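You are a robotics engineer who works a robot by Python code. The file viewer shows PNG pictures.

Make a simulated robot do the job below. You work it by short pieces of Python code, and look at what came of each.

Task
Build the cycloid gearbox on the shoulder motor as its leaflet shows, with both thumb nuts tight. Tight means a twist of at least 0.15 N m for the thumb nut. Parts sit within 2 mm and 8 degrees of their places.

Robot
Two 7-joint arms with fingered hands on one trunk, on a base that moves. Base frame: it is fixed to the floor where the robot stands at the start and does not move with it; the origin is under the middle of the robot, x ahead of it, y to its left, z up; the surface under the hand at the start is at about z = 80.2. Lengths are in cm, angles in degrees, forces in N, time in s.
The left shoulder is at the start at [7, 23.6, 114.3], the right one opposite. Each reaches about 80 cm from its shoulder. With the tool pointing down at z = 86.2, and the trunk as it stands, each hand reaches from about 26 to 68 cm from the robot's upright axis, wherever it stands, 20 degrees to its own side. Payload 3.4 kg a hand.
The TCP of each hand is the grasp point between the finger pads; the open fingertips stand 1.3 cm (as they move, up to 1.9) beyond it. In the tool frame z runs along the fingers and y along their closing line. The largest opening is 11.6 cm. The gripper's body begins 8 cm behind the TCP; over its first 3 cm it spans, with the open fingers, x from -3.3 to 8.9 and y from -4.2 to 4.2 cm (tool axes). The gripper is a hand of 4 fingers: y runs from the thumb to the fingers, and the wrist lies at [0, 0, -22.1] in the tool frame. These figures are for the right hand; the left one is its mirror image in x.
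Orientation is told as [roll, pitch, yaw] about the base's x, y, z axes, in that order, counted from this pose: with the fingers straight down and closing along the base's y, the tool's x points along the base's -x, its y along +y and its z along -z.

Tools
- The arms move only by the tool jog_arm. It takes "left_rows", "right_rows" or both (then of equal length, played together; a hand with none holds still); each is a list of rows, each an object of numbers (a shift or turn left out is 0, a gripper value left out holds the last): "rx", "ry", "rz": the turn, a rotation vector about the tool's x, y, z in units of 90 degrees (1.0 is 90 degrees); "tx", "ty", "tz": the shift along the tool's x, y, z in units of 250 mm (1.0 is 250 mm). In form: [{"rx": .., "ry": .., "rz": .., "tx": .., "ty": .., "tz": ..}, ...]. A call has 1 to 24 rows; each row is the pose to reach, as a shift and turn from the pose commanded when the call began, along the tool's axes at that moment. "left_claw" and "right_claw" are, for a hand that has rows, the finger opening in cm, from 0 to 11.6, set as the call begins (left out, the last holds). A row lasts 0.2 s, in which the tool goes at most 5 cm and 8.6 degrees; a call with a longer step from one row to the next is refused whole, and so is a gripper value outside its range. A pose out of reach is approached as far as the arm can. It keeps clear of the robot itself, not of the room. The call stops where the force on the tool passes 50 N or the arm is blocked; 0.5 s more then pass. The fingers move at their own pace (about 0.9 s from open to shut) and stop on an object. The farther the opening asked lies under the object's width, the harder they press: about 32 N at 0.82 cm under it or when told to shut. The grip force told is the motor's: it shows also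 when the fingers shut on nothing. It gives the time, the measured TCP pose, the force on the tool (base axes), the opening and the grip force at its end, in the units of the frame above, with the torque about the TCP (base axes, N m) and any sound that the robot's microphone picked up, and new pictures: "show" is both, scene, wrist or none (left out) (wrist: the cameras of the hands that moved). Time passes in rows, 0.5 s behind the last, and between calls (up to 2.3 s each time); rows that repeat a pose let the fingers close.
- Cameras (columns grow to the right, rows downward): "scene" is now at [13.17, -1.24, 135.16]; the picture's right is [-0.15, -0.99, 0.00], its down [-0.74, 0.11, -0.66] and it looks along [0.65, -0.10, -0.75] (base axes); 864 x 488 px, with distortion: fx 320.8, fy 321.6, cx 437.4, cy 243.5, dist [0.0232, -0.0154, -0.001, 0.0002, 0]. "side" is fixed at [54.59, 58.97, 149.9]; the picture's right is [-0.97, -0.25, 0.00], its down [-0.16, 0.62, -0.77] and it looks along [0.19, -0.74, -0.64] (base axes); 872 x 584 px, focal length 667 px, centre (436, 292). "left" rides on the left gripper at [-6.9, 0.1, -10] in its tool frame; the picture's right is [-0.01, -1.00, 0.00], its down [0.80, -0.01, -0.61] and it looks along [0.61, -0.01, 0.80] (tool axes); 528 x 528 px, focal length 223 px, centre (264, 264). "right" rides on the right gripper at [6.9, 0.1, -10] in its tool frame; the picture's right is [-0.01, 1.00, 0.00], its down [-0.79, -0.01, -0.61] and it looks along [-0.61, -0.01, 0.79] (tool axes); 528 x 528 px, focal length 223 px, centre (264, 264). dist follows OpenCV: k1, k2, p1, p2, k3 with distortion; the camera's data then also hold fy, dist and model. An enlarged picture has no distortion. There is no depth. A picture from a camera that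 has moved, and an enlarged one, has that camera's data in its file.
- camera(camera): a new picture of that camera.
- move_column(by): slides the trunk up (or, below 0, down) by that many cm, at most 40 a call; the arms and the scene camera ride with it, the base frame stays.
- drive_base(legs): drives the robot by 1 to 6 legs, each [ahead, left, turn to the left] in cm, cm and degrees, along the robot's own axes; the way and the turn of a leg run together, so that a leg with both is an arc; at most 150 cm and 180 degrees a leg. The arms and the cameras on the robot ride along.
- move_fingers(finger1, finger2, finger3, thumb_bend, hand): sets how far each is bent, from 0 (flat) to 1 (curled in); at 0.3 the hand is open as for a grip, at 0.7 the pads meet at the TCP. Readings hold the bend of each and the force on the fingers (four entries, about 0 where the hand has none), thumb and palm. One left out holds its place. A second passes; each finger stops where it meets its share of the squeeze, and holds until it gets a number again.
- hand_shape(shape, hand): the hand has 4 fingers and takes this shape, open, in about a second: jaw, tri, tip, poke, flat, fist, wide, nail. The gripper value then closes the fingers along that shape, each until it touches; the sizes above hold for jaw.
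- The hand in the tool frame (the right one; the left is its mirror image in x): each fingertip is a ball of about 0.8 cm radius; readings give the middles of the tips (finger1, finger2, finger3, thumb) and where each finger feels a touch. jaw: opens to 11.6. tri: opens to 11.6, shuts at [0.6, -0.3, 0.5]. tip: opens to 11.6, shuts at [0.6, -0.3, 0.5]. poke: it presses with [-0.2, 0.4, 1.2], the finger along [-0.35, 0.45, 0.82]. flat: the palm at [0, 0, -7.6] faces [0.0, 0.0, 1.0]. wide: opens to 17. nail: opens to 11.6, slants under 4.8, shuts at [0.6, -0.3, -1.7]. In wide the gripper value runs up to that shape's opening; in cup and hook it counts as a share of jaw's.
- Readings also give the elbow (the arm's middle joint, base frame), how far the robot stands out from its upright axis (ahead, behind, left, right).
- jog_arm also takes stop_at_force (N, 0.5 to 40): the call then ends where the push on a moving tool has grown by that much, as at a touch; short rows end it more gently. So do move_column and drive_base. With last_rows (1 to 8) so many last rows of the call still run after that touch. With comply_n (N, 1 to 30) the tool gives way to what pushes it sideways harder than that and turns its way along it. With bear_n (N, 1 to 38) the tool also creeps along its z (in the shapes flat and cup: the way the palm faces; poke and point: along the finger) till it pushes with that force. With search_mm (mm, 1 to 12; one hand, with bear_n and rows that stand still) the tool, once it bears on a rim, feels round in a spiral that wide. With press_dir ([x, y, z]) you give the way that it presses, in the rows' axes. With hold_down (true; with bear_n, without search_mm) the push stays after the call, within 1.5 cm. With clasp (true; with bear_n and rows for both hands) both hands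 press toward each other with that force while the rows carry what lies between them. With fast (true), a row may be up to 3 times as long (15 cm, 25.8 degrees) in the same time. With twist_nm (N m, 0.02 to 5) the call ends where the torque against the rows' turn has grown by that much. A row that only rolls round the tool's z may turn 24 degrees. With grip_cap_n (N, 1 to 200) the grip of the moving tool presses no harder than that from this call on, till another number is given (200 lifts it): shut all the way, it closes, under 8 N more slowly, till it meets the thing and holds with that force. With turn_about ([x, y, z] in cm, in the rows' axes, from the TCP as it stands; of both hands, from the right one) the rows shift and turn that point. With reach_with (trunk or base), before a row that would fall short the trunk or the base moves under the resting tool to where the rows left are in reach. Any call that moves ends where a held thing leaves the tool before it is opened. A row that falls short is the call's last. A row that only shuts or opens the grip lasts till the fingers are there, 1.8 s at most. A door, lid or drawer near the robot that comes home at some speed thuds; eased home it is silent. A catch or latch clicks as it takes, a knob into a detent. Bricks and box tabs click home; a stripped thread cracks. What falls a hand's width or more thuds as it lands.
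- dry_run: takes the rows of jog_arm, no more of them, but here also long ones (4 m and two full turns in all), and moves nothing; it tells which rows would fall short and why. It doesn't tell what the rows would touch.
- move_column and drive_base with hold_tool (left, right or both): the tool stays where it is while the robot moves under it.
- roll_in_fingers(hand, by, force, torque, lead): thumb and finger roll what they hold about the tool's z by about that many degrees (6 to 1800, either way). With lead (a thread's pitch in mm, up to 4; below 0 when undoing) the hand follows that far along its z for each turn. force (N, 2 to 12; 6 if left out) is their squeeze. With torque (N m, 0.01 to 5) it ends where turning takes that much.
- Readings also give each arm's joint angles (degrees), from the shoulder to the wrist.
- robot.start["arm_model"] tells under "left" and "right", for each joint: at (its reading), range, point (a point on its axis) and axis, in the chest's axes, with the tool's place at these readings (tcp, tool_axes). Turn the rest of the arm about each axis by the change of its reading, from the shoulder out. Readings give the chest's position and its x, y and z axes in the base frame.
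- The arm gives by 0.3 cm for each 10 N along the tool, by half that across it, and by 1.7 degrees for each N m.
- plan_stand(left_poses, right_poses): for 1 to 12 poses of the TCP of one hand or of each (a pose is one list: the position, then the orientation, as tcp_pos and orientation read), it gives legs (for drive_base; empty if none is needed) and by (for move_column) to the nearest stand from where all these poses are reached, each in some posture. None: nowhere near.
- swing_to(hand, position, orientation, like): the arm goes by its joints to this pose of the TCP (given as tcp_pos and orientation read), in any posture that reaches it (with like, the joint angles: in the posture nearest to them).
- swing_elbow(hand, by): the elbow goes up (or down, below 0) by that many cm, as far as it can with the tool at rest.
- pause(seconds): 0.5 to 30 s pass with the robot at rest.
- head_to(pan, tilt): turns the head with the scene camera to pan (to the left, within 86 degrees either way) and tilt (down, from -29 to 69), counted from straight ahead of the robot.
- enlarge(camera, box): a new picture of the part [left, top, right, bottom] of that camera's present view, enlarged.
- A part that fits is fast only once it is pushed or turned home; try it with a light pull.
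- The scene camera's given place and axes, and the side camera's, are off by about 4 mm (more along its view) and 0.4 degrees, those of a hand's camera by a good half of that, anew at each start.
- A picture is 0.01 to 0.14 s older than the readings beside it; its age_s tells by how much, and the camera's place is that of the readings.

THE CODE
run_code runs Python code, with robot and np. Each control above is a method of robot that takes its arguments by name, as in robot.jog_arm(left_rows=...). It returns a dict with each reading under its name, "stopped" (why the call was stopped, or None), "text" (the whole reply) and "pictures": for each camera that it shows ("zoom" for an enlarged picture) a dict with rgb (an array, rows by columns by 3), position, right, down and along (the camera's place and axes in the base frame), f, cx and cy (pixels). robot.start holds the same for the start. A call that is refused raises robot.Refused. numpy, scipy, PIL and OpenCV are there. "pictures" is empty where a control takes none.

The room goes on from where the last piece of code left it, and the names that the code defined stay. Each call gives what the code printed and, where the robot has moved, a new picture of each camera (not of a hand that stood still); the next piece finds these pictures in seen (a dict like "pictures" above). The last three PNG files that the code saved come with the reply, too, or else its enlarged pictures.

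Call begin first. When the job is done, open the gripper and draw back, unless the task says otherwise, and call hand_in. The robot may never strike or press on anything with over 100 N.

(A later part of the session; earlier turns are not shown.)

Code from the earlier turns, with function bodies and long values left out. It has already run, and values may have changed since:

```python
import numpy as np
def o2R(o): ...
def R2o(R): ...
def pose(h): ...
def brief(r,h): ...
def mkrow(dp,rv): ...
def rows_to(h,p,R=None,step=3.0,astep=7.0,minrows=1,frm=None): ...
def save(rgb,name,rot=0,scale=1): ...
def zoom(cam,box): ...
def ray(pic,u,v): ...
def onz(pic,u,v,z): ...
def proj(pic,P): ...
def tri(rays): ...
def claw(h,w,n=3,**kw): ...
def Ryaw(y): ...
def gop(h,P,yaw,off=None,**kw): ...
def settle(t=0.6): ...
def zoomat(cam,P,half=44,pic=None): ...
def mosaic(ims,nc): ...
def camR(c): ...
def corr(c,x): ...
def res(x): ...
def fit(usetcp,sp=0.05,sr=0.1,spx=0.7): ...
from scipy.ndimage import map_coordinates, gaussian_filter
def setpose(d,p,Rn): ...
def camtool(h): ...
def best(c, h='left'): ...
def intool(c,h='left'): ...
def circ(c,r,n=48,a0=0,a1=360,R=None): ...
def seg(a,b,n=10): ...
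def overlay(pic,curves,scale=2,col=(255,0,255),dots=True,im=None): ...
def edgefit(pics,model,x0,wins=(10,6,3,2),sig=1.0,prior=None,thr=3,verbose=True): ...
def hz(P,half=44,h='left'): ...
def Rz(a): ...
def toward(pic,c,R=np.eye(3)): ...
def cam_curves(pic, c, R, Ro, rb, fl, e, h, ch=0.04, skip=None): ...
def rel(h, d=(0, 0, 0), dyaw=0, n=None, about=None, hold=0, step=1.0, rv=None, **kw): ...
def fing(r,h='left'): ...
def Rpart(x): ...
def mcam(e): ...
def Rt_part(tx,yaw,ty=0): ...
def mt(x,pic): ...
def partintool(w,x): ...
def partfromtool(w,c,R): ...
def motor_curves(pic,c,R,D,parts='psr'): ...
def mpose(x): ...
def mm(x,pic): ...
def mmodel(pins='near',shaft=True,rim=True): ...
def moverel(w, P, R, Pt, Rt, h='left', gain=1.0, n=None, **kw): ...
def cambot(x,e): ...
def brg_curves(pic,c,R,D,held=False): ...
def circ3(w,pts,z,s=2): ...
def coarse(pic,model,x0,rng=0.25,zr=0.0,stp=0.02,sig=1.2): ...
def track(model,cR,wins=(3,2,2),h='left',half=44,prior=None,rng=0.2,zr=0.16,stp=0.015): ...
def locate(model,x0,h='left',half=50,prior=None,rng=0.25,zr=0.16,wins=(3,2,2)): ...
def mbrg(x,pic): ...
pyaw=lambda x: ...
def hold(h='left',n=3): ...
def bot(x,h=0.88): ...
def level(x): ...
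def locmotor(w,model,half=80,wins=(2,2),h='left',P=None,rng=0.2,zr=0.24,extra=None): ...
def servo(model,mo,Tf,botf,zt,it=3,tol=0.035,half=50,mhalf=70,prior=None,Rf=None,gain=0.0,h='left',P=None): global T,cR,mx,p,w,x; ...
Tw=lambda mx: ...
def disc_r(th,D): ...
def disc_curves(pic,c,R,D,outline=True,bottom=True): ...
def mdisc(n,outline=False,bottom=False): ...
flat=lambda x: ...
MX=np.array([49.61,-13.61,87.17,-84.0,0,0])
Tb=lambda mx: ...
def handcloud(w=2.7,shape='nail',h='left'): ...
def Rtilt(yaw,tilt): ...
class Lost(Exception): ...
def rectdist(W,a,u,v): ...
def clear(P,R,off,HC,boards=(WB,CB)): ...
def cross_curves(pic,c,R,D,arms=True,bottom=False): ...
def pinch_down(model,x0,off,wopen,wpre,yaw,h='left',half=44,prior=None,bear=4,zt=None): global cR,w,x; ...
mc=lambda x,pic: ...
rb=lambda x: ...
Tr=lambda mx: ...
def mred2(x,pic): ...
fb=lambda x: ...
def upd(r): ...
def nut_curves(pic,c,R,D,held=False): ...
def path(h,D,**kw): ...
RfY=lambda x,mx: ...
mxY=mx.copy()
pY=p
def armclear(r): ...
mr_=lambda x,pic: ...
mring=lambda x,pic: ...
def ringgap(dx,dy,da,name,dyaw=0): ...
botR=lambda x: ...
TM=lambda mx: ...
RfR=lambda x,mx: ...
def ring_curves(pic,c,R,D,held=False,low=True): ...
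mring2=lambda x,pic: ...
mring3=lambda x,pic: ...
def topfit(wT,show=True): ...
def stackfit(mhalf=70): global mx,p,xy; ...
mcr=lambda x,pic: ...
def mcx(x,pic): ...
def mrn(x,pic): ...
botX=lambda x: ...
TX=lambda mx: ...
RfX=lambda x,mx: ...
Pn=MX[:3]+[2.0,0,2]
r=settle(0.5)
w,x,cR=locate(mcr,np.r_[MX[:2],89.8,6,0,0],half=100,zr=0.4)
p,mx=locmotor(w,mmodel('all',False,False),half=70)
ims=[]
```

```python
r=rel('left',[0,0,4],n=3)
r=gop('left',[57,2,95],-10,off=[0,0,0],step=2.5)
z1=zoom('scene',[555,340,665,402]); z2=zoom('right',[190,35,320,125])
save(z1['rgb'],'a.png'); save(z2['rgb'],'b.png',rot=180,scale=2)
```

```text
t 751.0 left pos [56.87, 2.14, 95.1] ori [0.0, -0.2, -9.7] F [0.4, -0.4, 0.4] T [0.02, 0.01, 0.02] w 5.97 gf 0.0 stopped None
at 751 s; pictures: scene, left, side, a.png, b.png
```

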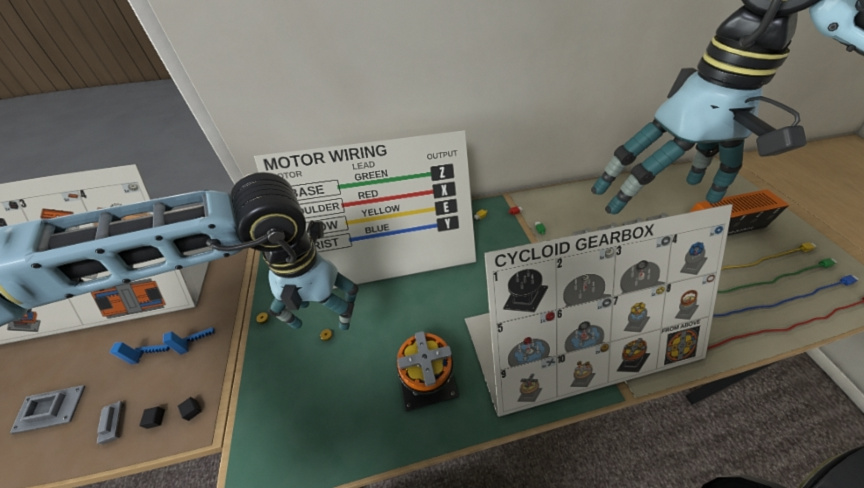

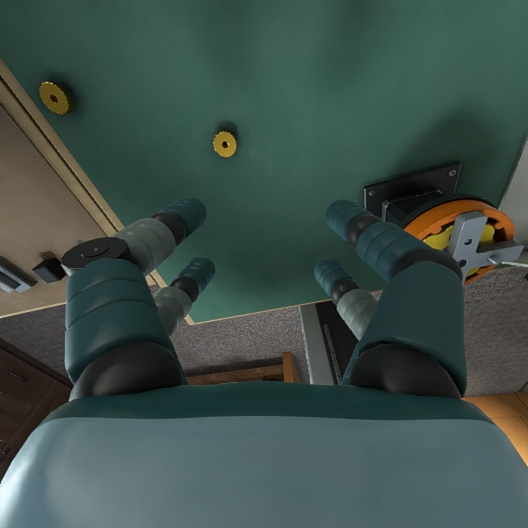

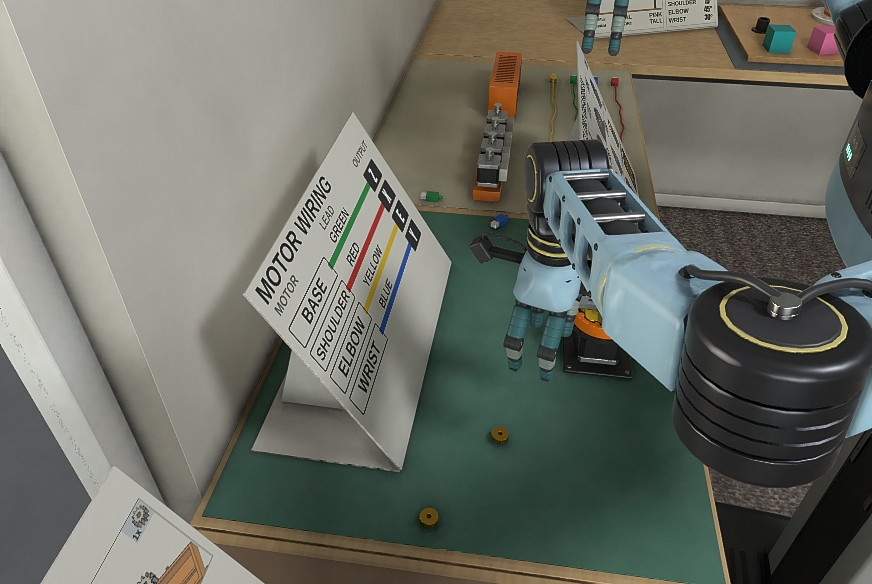

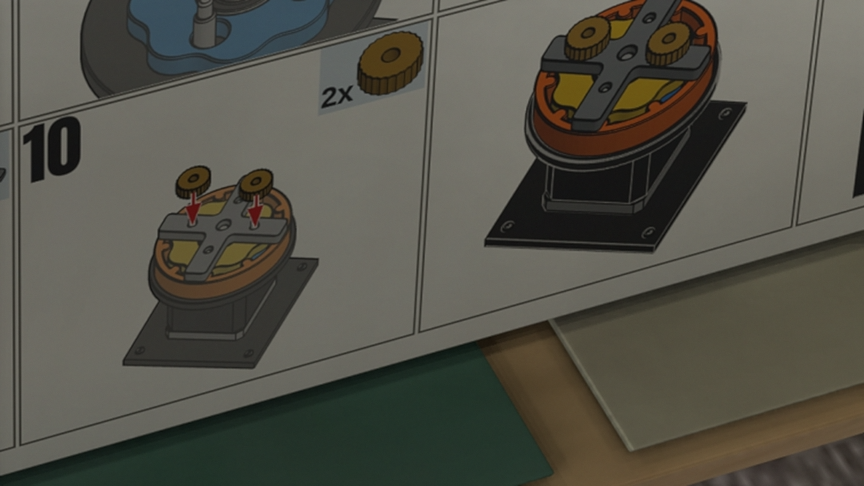

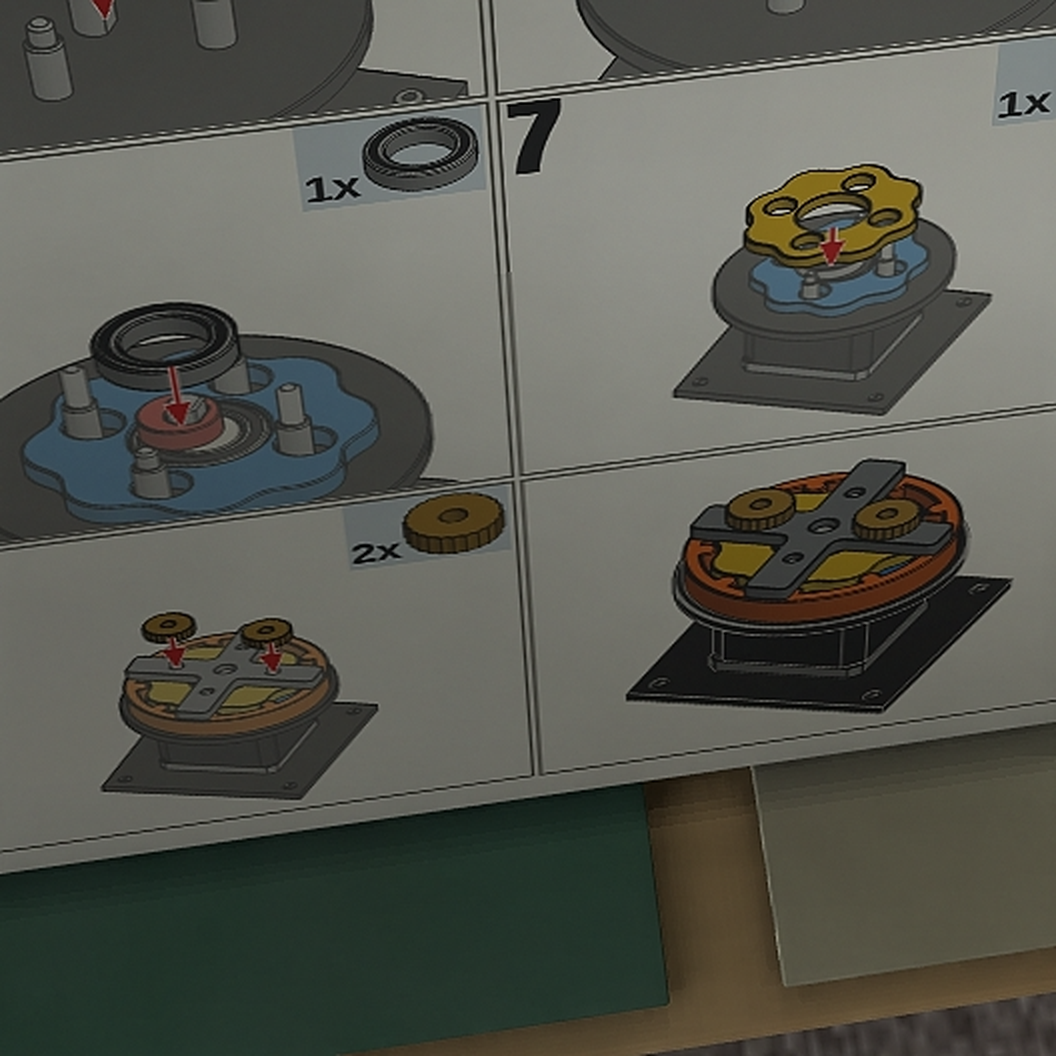

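```python
MX=np.array([49.63,-13.60,87.19,-84,0,0])
PIN={k:MX[:3]+Rz(MX[3]+90*k)@[2.27,0,0] for k in (0,2)}; print(PIN)
HC=handcloud(2.8,'tip'); PT=np.array([-1.9,.05,.47])
for yw in range(-180,181,15):
    print(yw,[clear(PIN[k]+[0,0,3.8],Ryaw(yw),PT,HC)[1] for k in (0,2)])
```

```text
{0: array([ 49.86727961, -15.8575647 ,  87.19      ]), 2: array([ 49.39272039, -11.3424353 ,  87.19      ])}
-180 [(np.float64(2.62), [-1.9, 5.2, -4.0, 1.2]), (np.float64(7.14), [-1.9, 5.2, -4.0, 1.2])]
-165 [(np.float64(2.96), [-1.9, 5.2, -4.0, 1.2]), (np.float64(7.33), [-1.9, 5.2, -4.0, 1.2])]
-150 [(np.float64(3.84), [-1.9, 5.2, -4.0, 1.2]), (np.float64(7.98), [-1.9, 5.2, -4.0, 1.2])]
-135 [(np.float64(4.9), [-1.9, 4.7, -5.0, 1.2]), (np.float64(8.98), [-1.9, 5.2, -4.0, 1.2])]
-120 [(np.float64(4.74), [-7.7, 0.0, -10.8, 2.2]), (np.float64(8.2), [-7.7, 0.0, -10.8, 2.2])]
-105 [(np.float64(3.39), [-7.7, 0.0, -10.8, 2.2]), (np.float64(7.0), [-7.7, 0.0, -10.8, 2.2])]
-90 [(np.float64(2.22), [-7.7, 0.0, -10.8, 2.2]), (np.float64(6.14), [-7.7, 0.0, -10.8, 2.2])]
-75 [(np.float64(1.48), [-7.7, 0.0, -10.8, 2.2]), (np.float64(5.79), [-7.7, 0.0, -10.8, 2.2])]
-60 [(np.float64(1.51), [-7.7, 0.0, -10.8, 2.2]), (np.float64(6.04), [-7.7, 0.0, -10.8, 2.2])]
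-45 [(np.float64(2.33), [-7.7, 0.0, -10.8, 2.2]), (np.float64(6.84), [-7.7, 0.0, -10.8, 2.2])]
-30 [(np.float64(3.59), [-7.7, 0.0, -10.8, 2.2]), (np.float64(8.03), [-7.7, 0.0, -10.8, 2.2])]
-15 [(np.float64(2.87), [-1.9, -5.2, -4.0, 1.2]), (np.float64(7.38), [-1.9, -5.2, -4.0, 1.2])]
0 [(np.float64(2.52), [-1.9, -5.2, -4.0, 1.2]), (np.float64(7.04), [-1.9, -5.2, -4.0, 1.2])]
15 [(np.float64(2.31), [1.9, -5.2, -4.0, 1.2]), (np.float64(6.63), [1.9, -5.2, -4.0, 1.2])]
30 [(np.float64(1.38), [1.9, -5.2, -4.0, 1.2]), (np.float64(5.91), [1.9, -5.2, -4.0, 1.2])]
45 [(np.float64(1.55), [1.9, -5.2, -4.0, 1.2]), (np.float64(5.9), [1.9, -5.2, -4.0, 1.2])]
60 [(np.float64(2.31), [1.9, -4.2, -6.0, 1.2]), (np.float64(6.59), [1.9, -5.2, -4.0, 1.2])]
75 [(np.float64(2.66), [2.8, -3.8, -10.0, 0.6]), (np.float64(6.64), [5.0, -1.3, -9.2, 0.5])]
90 [(np.float64(1.78), [5.0, -1.3, -9.2, 0.5]), (np.float64(6.13), [5.0, -1.3, -9.2, 0.5])]
105 [(np.float64(1.94), [5.0, -1.3, -9.2, 0.5]), (np.float64(6.26), [5.0, 1.3, -9.2, 0.5])]
120 [(np.float64(1.7), [5.0, 1.3, -9.2, 0.5]), (np.float64(6.23), [5.0, 1.3, -9.2, 0.5])]
135 [(np.float64(1.56), [1.9, 5.2, -4.0, 1.2]), (np.float64(6.08), [1.9, 5.2, -4.0, 1.2])]
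150 [(np.float64(1.5), [1.9, 5.2, -4.0, 1.2]), (np.float64(5.92), [1.9, 5.2, -4.0, 1.2])]
165 [(np.float64(2.45), [1.9, 5.2, -4.0, 1.2]), (np.float64(6.48), [1.9, 5.2, -4.0, 1.2])]
180 [(np.float64(2.62), [-1.9, 5.2, -4.0, 1.2]), (np.float64(7.14), [-1.9, 5.2, -4.0, 1.2])]
at 751 s; pictures: none, as the robot has not moved
```

```python
r=claw('left',3.4,n=2)
r=gop('left',[60.32,5.36,88],75,off=PT,step=2.5,astep=8)
r=gop('left',[60.32,5.36,83.0],75,off=PT,step=2,stop_at_force=3); r=settle(0.5)
wN=hz([60.32,5.36,81.3],44); wN['az']=None; del wN['az']
save(wN['rgb'],'a.png',scale=2); print(r['left_joint angles'])
```

```text
t 754.9 left pos [59.82, 3.51, 88.54] ori [0.2, 0.1, 75.0] F [0.3, 0.1, -0.5] T [-0.06, 0.01, -0.01] w 3.36 gf 0.1 stopped None
t 757.5 left pos [59.89, 3.63, 83.24] ori [0.3, 0.0, 74.9] F [-0.5, 0.0, 0.6] T [-0.02, 0.01, -0.01] w 3.36 gf 0.0 stopped None
[76.6, 39.6, -101.9, 97.9, -103.6, 71.6, 45.9]
at 758 s; pictures: scene, left, side, a.png
```

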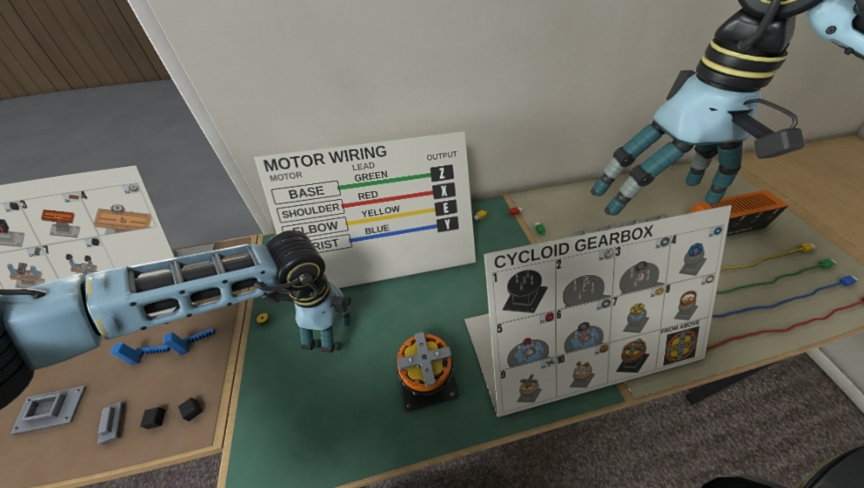

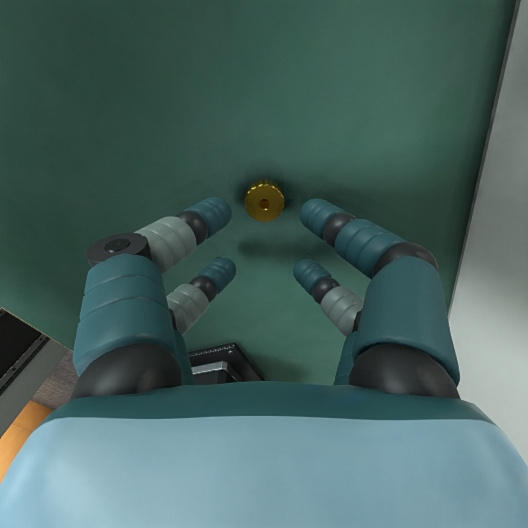

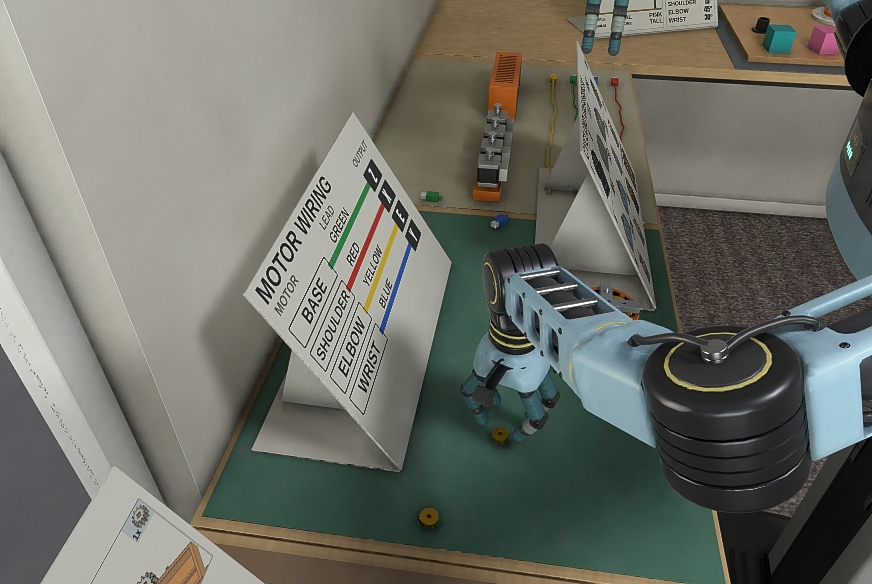

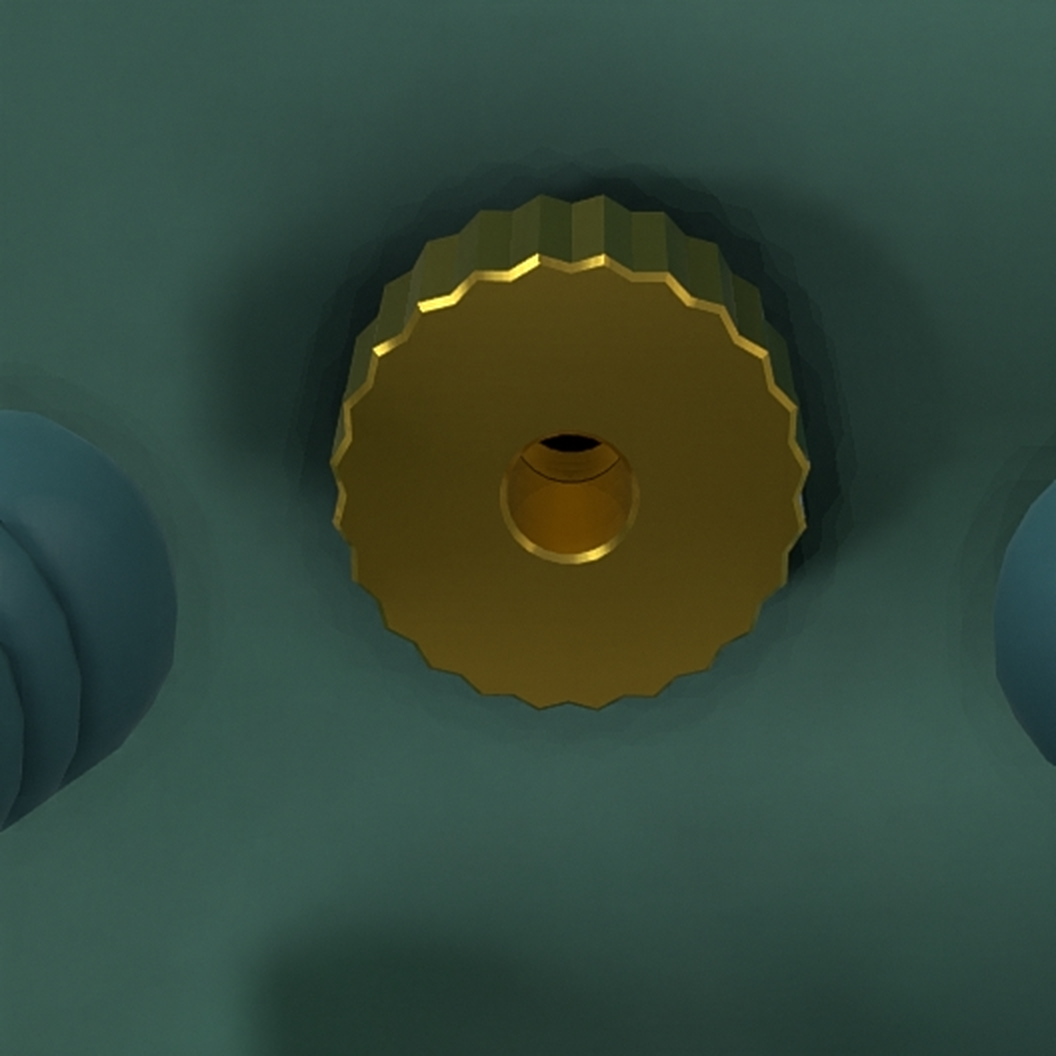

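```python
def nut_curves(pic,c,R,D,held=False):
    ro,ri,rb,h=D; c=np.array(c); up=R[:,2]; az=toward(pic,c,R); az0=pic.setdefault('azN',az); cv=[circ(c-up*0.03,rb,30,0,348,R)]
    for k in range(48):
        a0,a1=7.5*k,7.5*(k+1); r0,r1=(ro,ri) if k%2==0 else (ri,ro)
        A=np.array([r0*np.cos(np.radians(a0)),r0*np.sin(np.radians(a0)),0]); B=np.array([r1*np.cos(np.radians(a1)),r1*np.sin(np.radians(a1)),0])
        s=seg(A*0.75+B*0.25,A*0.25+B*0.75,2)
        d=abs((a0+3.75-az0+180)%360-180)
        if (not held) or d<55 or d>125: cv.append(c+(s-[0,0,0.03])@R.T)
        if d<42: cv.append(c+(s-[0,0,h-0.03])@R.T)
    return cv
c0=onz(wN,569/2,497/2,81.5); t0=onz(wN,604/2,255/2,81.5); a0=np.degrees(np.arctan2(*(t0-c0)[1::-1])); print(c0,a0,np.linalg.norm(t0-c0))
m=lambda x,pic: nut_curves(pic,x[:3],Rz(x[3]),x[4:])
xn=edgefit(wN,m,np.r_[c0,a0,1.1,1.05,0.285,0.88],wins=(5,3,2,2),prior=lambda x:[(x[2]-81.51)*300])
overlay(wN,m(xn,wN),scale=2).save('o.png')
```

```text
[60.34799508  5.39950838 81.5       ] 67.66819823760737 1.1154577745272427
fit [60.352  5.401 81.51  67.653  1.109  1.059  0.29   0.896] med res 0.2 n 150
at 758 s; pictures: o.png
```

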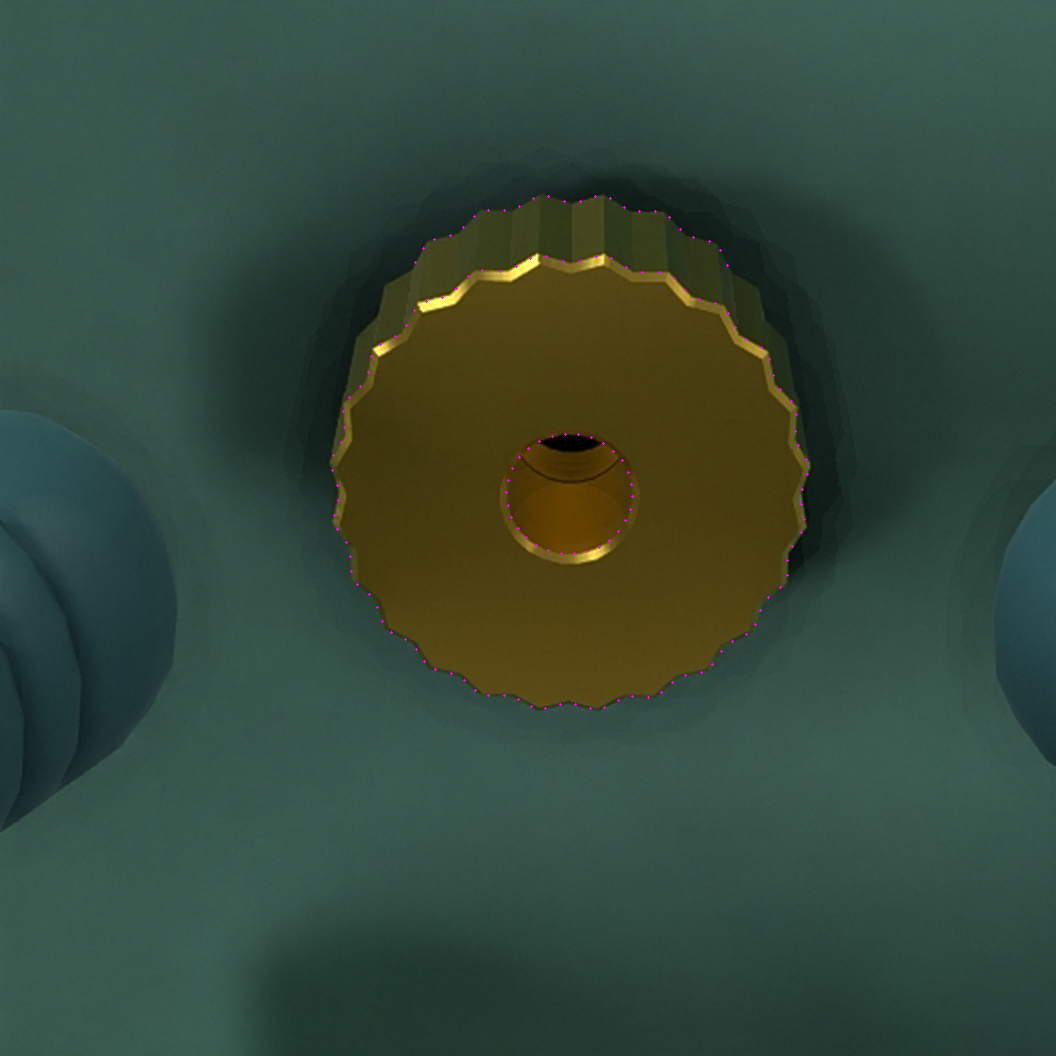

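```python
ND=np.array([1.105,1.055,0.289,0.893]); NH=1.31
mnut=lambda x,pic: nut_curves(pic,x[:3],Rpart(x),ND,True)
def mnutc(x,pic):
    c=x[:3]; R=Rpart(x); az=toward(pic,c,R); up=R[:,2]
    return [circ(c-up*0.03,ND[2],30,0,348,R),circ(c-up*0.03,1.08,24,az+125,az+235,R),circ(c-up*(ND[3]-0.03),1.08,20,az-42,az+42,R)]
def edgescore(pic,cvs,sig=1.0):
    if '_g' not in pic:
        im=gaussian_filter(pic['rgb'].astype(float),(sig,sig,0)); pic['_g']=np.gradient(im,axis=(0,1))
    gy,gx=pic['_g']; s=[]
    for c in cvs:
        uv=proj(pic,c); t=np.gradient(uv,axis=0); t/=np.linalg.norm(t,axis=1)[:,None]+1e-9
        u=np.clip(uv[:,0].astype(int),0,gx.shape[1]-1); v=np.clip(uv[:,1].astype(int),0,gx.shape[0]-1)
        s.append(np.linalg.norm(gx[v,u]*t[:,1:2]-gy[v,u]*t[:,0:1],axis=1))
    return np.sqrt(np.concatenate(s)).mean()
def locnut(x0,prior=None,rng=0.25,zr=0.24,half=44,quiet=False):
    w=hz(x0[:3],half); x=coarse(w,mnutc,x0,rng,zr,0.015)
    x=edgefit(w,mnutc,x,wins=(5,4),verbose=False,prior=lambda y:[y[3]-x0[3],(y[4]-x0[4])*2,(y[5]-x0[5])*2])
    w['azN']=toward(w,x[:3],Rpart(x))
    sc=[edgescore(w,mnut(x+[0,0,0,d,0,0],w)) for d in np.arange(-7.5,7.5,0.5)]; x[3]+=np.arange(-7.5,7.5,0.5)[int(np.argmax(sc))]
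    x=edgefit(w,mnut,x,wins=(3,2,2),verbose=False,prior=prior)
    c,R=partintool(w,x)
    if not quiet: print('  nut',x.round(2),'| in tool',c.round(3),'tilt',np.degrees(R[:2,2]).round(1))
    return w,x,(c,R)
def tracknut(cR,**kw):
    p_,R_=pose('left'); return locnut(partfromtool({'tp':p_,'tR':R_},*cR),**kw)
PNUT=np.array([-1.88,0.04,0.15])
w,x,cR=locnut(np.r_[xn[:4],0,0],prior=flat)
d=w['tR']@(cR[0]-PNUT); r=rel('left',[d[0],d[1],d[2]+0.3],n=4,stop_at_force=2); r=claw('left',2.8,n=2); r=settle(0.5)
w,x,cR=locnut(x,prior=flat)
d=w['tR']@(cR[0]-PNUT); r=rel('left',d,n=3,stop_at_force=1.5); r=settle(0.5); brief(r,'left'); fing(r)
w,x,cR=locnut(x,prior=flat)
overlay(w,mnut(x,w),scale=2).save('o.png')
```

```text
nut [60.36  5.42 81.55 67.62  0.02  0.02] | in tool [-1.895  0.09   1.733] tilt [0.  0.2]
  nut [60.42  5.45 81.55 67.56  0.01  0.03] | in tool [-1.941  0.05   0.496] tilt [0.  0.1]
t 762.5 left pos [59.83, 3.58, 81.7] ori [0.2, 0.0, 74.9] F [-0.1, -1.0, 0.6] T [0.01, -0.02, 0.0] w 2.63 gf 0.0 stopped None
 w 2.63 gf 0.0 ff [0.0, 0.0, 0.0, 0.1, 0.0, 0.0] tips [[-1.88, 2.2, 0.44], [1.9, 2.09, 0.48], [1.92, -2.26, 0.53], [-1.72, -2.15, 0.45]] touch None
  nut [60.34  5.46 81.47 67.54 -0.   -0.01] | in tool [-1.922  0.054  0.216] tilt [0.  0.2]
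at 762 s; pictures: scene, left, side, o.png
```

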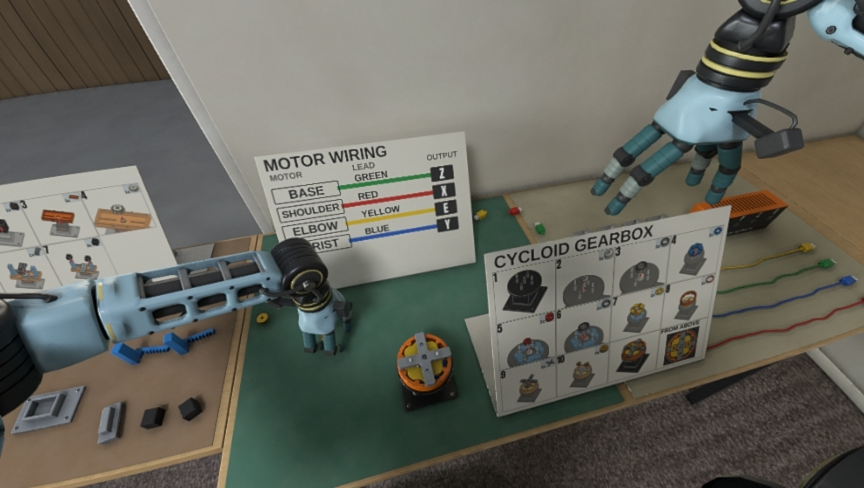

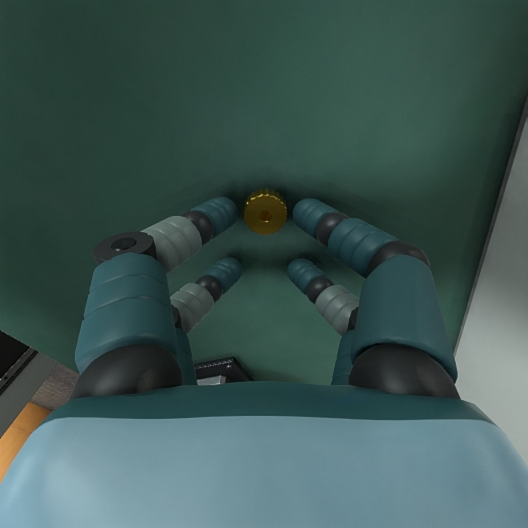

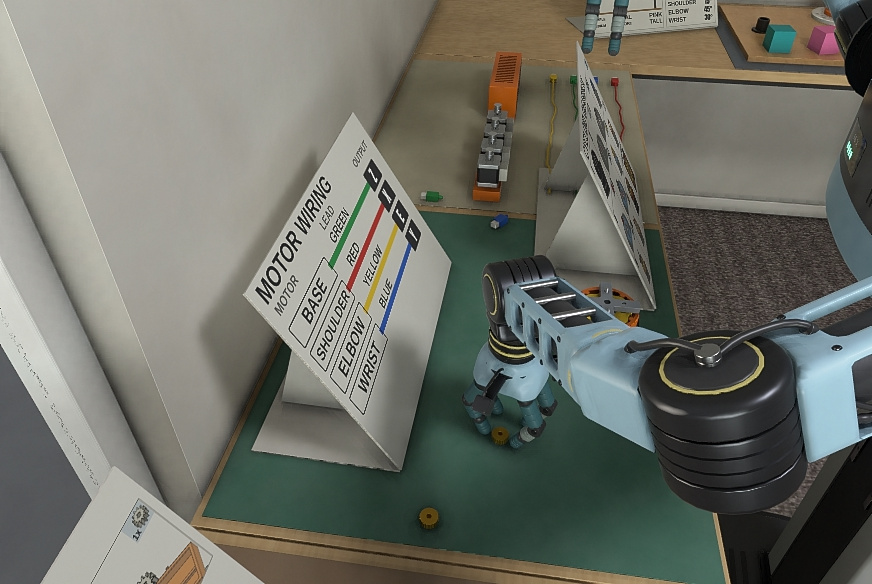

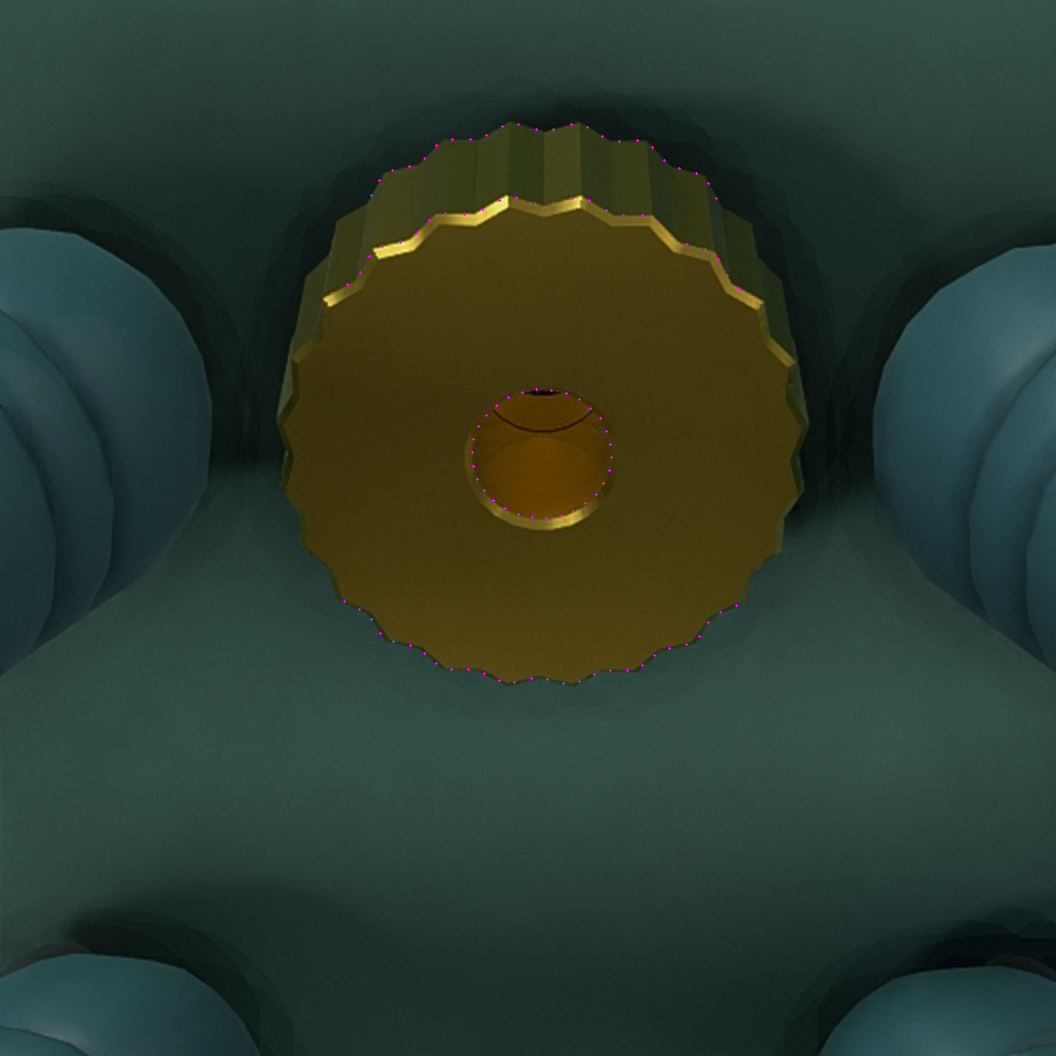

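```python
d=w['tR']@(cR[0]-np.array([-1.86,0.04,0.13])); r=rel('left',d,n=1); r=settle(0.5)
w,x,cR=locnut(x,prior=flat)
r=claw('left',0,n=7,grip_cap_n=4); brief(r,'left'); fing(r)
w,x,cR=tracknut(cR)
r=rel('left',[0,0,0.8],n=3); r=settle(1.5); fing(r)
w,x,cR=tracknut(cR)
overlay(w,mnut(x,w),scale=2).save('o.png')
```

```text
nut [60.38  5.45 81.56 67.55  0.01 -0.02] | in tool [-1.862  0.054  0.111] tilt [0.  0.2]
t 765.5 left pos [59.9, 3.59, 81.72] ori [0.2, 0.0, 74.9] F [-0.7, 0.3, -0.2] T [0.02, -0.01, -0.01] w 1.41 gf 3.6 stopped None
 w 1.41 gf 3.6 ff [2.9, 0.0, 0.0, 0.0, 3.0, 0.0] tips [[-1.89, 1.6, 0.41], [1.95, 0.59, 0.43], [1.88, -0.7, 0.4], [-1.82, -1.86, 0.41]] touch [[-1.71, 0.97, 0.39], None, None, [-1.78, -1.19, 0.35]]
  nut [60.52  5.38 81.59 68.34  0.32  0.44] | in tool [-1.831 -0.093  0.075] tilt [ 0.2 -0.3]
 w 1.41 gf 2.6 ff [2.6, 0.1, 0.0, 0.0, 2.7, 0.0] tips [[-1.85, 1.59, 0.49], [1.95, 0.59, 0.43], [1.88, -0.7, 0.4], [-1.82, -1.86, 0.41]] touch [[-1.66, 0.97, 0.52], None, None, [-1.79, -1.18, 0.37]]
  nut [60.44  5.43 82.26 68.38 -0.18 -0.84] | in tool [-1.833 -0.071  0.106] tilt [0.1 1. ]
at 768 s; pictures: scene, left, side, o.png
```

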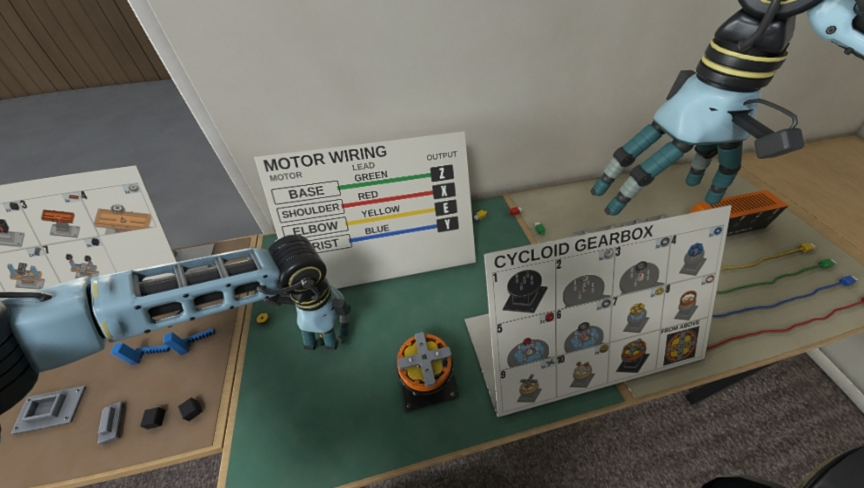

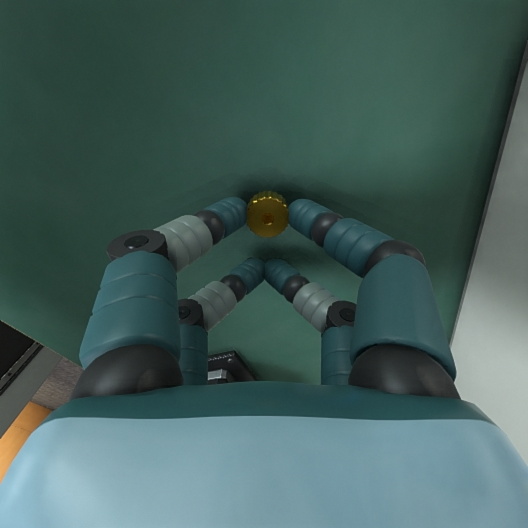

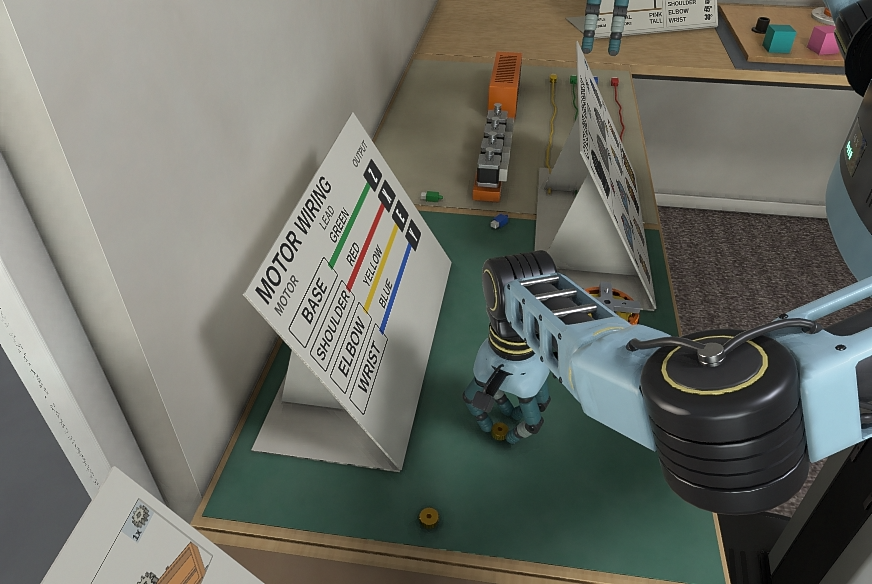

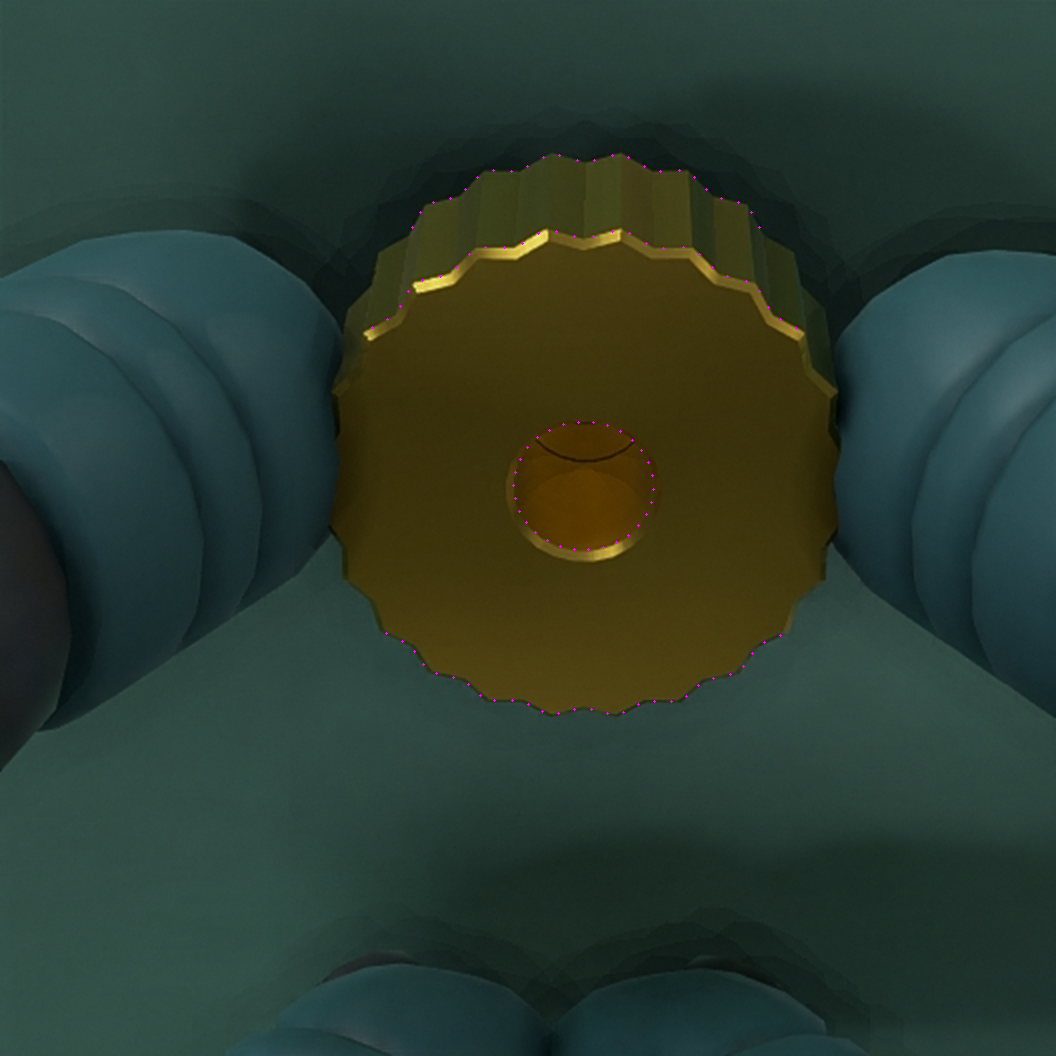

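```python
offN=cR[0].copy()
r=gop('left',[58,3,93.5],75,off=offN,step=2.0)
r=gop('left',[49.8,-11,93.5],75,off=offN,step=2.0); r=settle(0.5); fing(r)
w,x,cR=tracknut(cR)
E=seg(np.array([41.1,-25.7,80.4]),np.array([56.1,-24.3,106.7]),30)
pl=hz(MX[:3],264); overlay(pl,[E],scale=2).save('a.png')
ps=robot.camera(camera='scene')['pictures']['scene']; zs=zoom('scene',[380,230,560,430]) ; overlay(zs,[E],scale=1).save('b.png')
zr_=zoom('right',[330,10,528,208]); overlay(zr_,[E],scale=2).save('c.png')
```

```text
t 769.7 left pos [57.63, 1.23, 93.62] ori [-0.2, -0.1, 74.8] F [-0.5, -0.2, -0.1] T [-0.01, 0.0, 0.0] w 1.23 gf 2.8 stopped None
t 772.2 left pos [49.14, -13.1, 93.69] ori [-0.1, -0.1, 74.8] F [0.0, 0.1, -0.4] T [-0.02, -0.04, 0.01] w 1.29 gf 3.1 stopped None
 w 1.29 gf 2.9 ff [2.4, 0.0, 0.0, 0.0, 2.5, 0.0] tips [[-1.9, 1.56, 0.31], [1.9, 0.52, 0.37], [1.88, -0.7, 0.4], [-1.79, -1.89, 0.52]] touch [[-1.72, 1.03, 0.4], None, None, [-1.8, -1.29, 0.55]]
  nut [ 49.79 -11.26  93.36  68.68   0.08   0.77] | in tool [-1.817 -0.104  0.112] tilt [-0.2 -0.9]
at 773 s; pictures: scene, left, side, a.png, b.png, c.png
```

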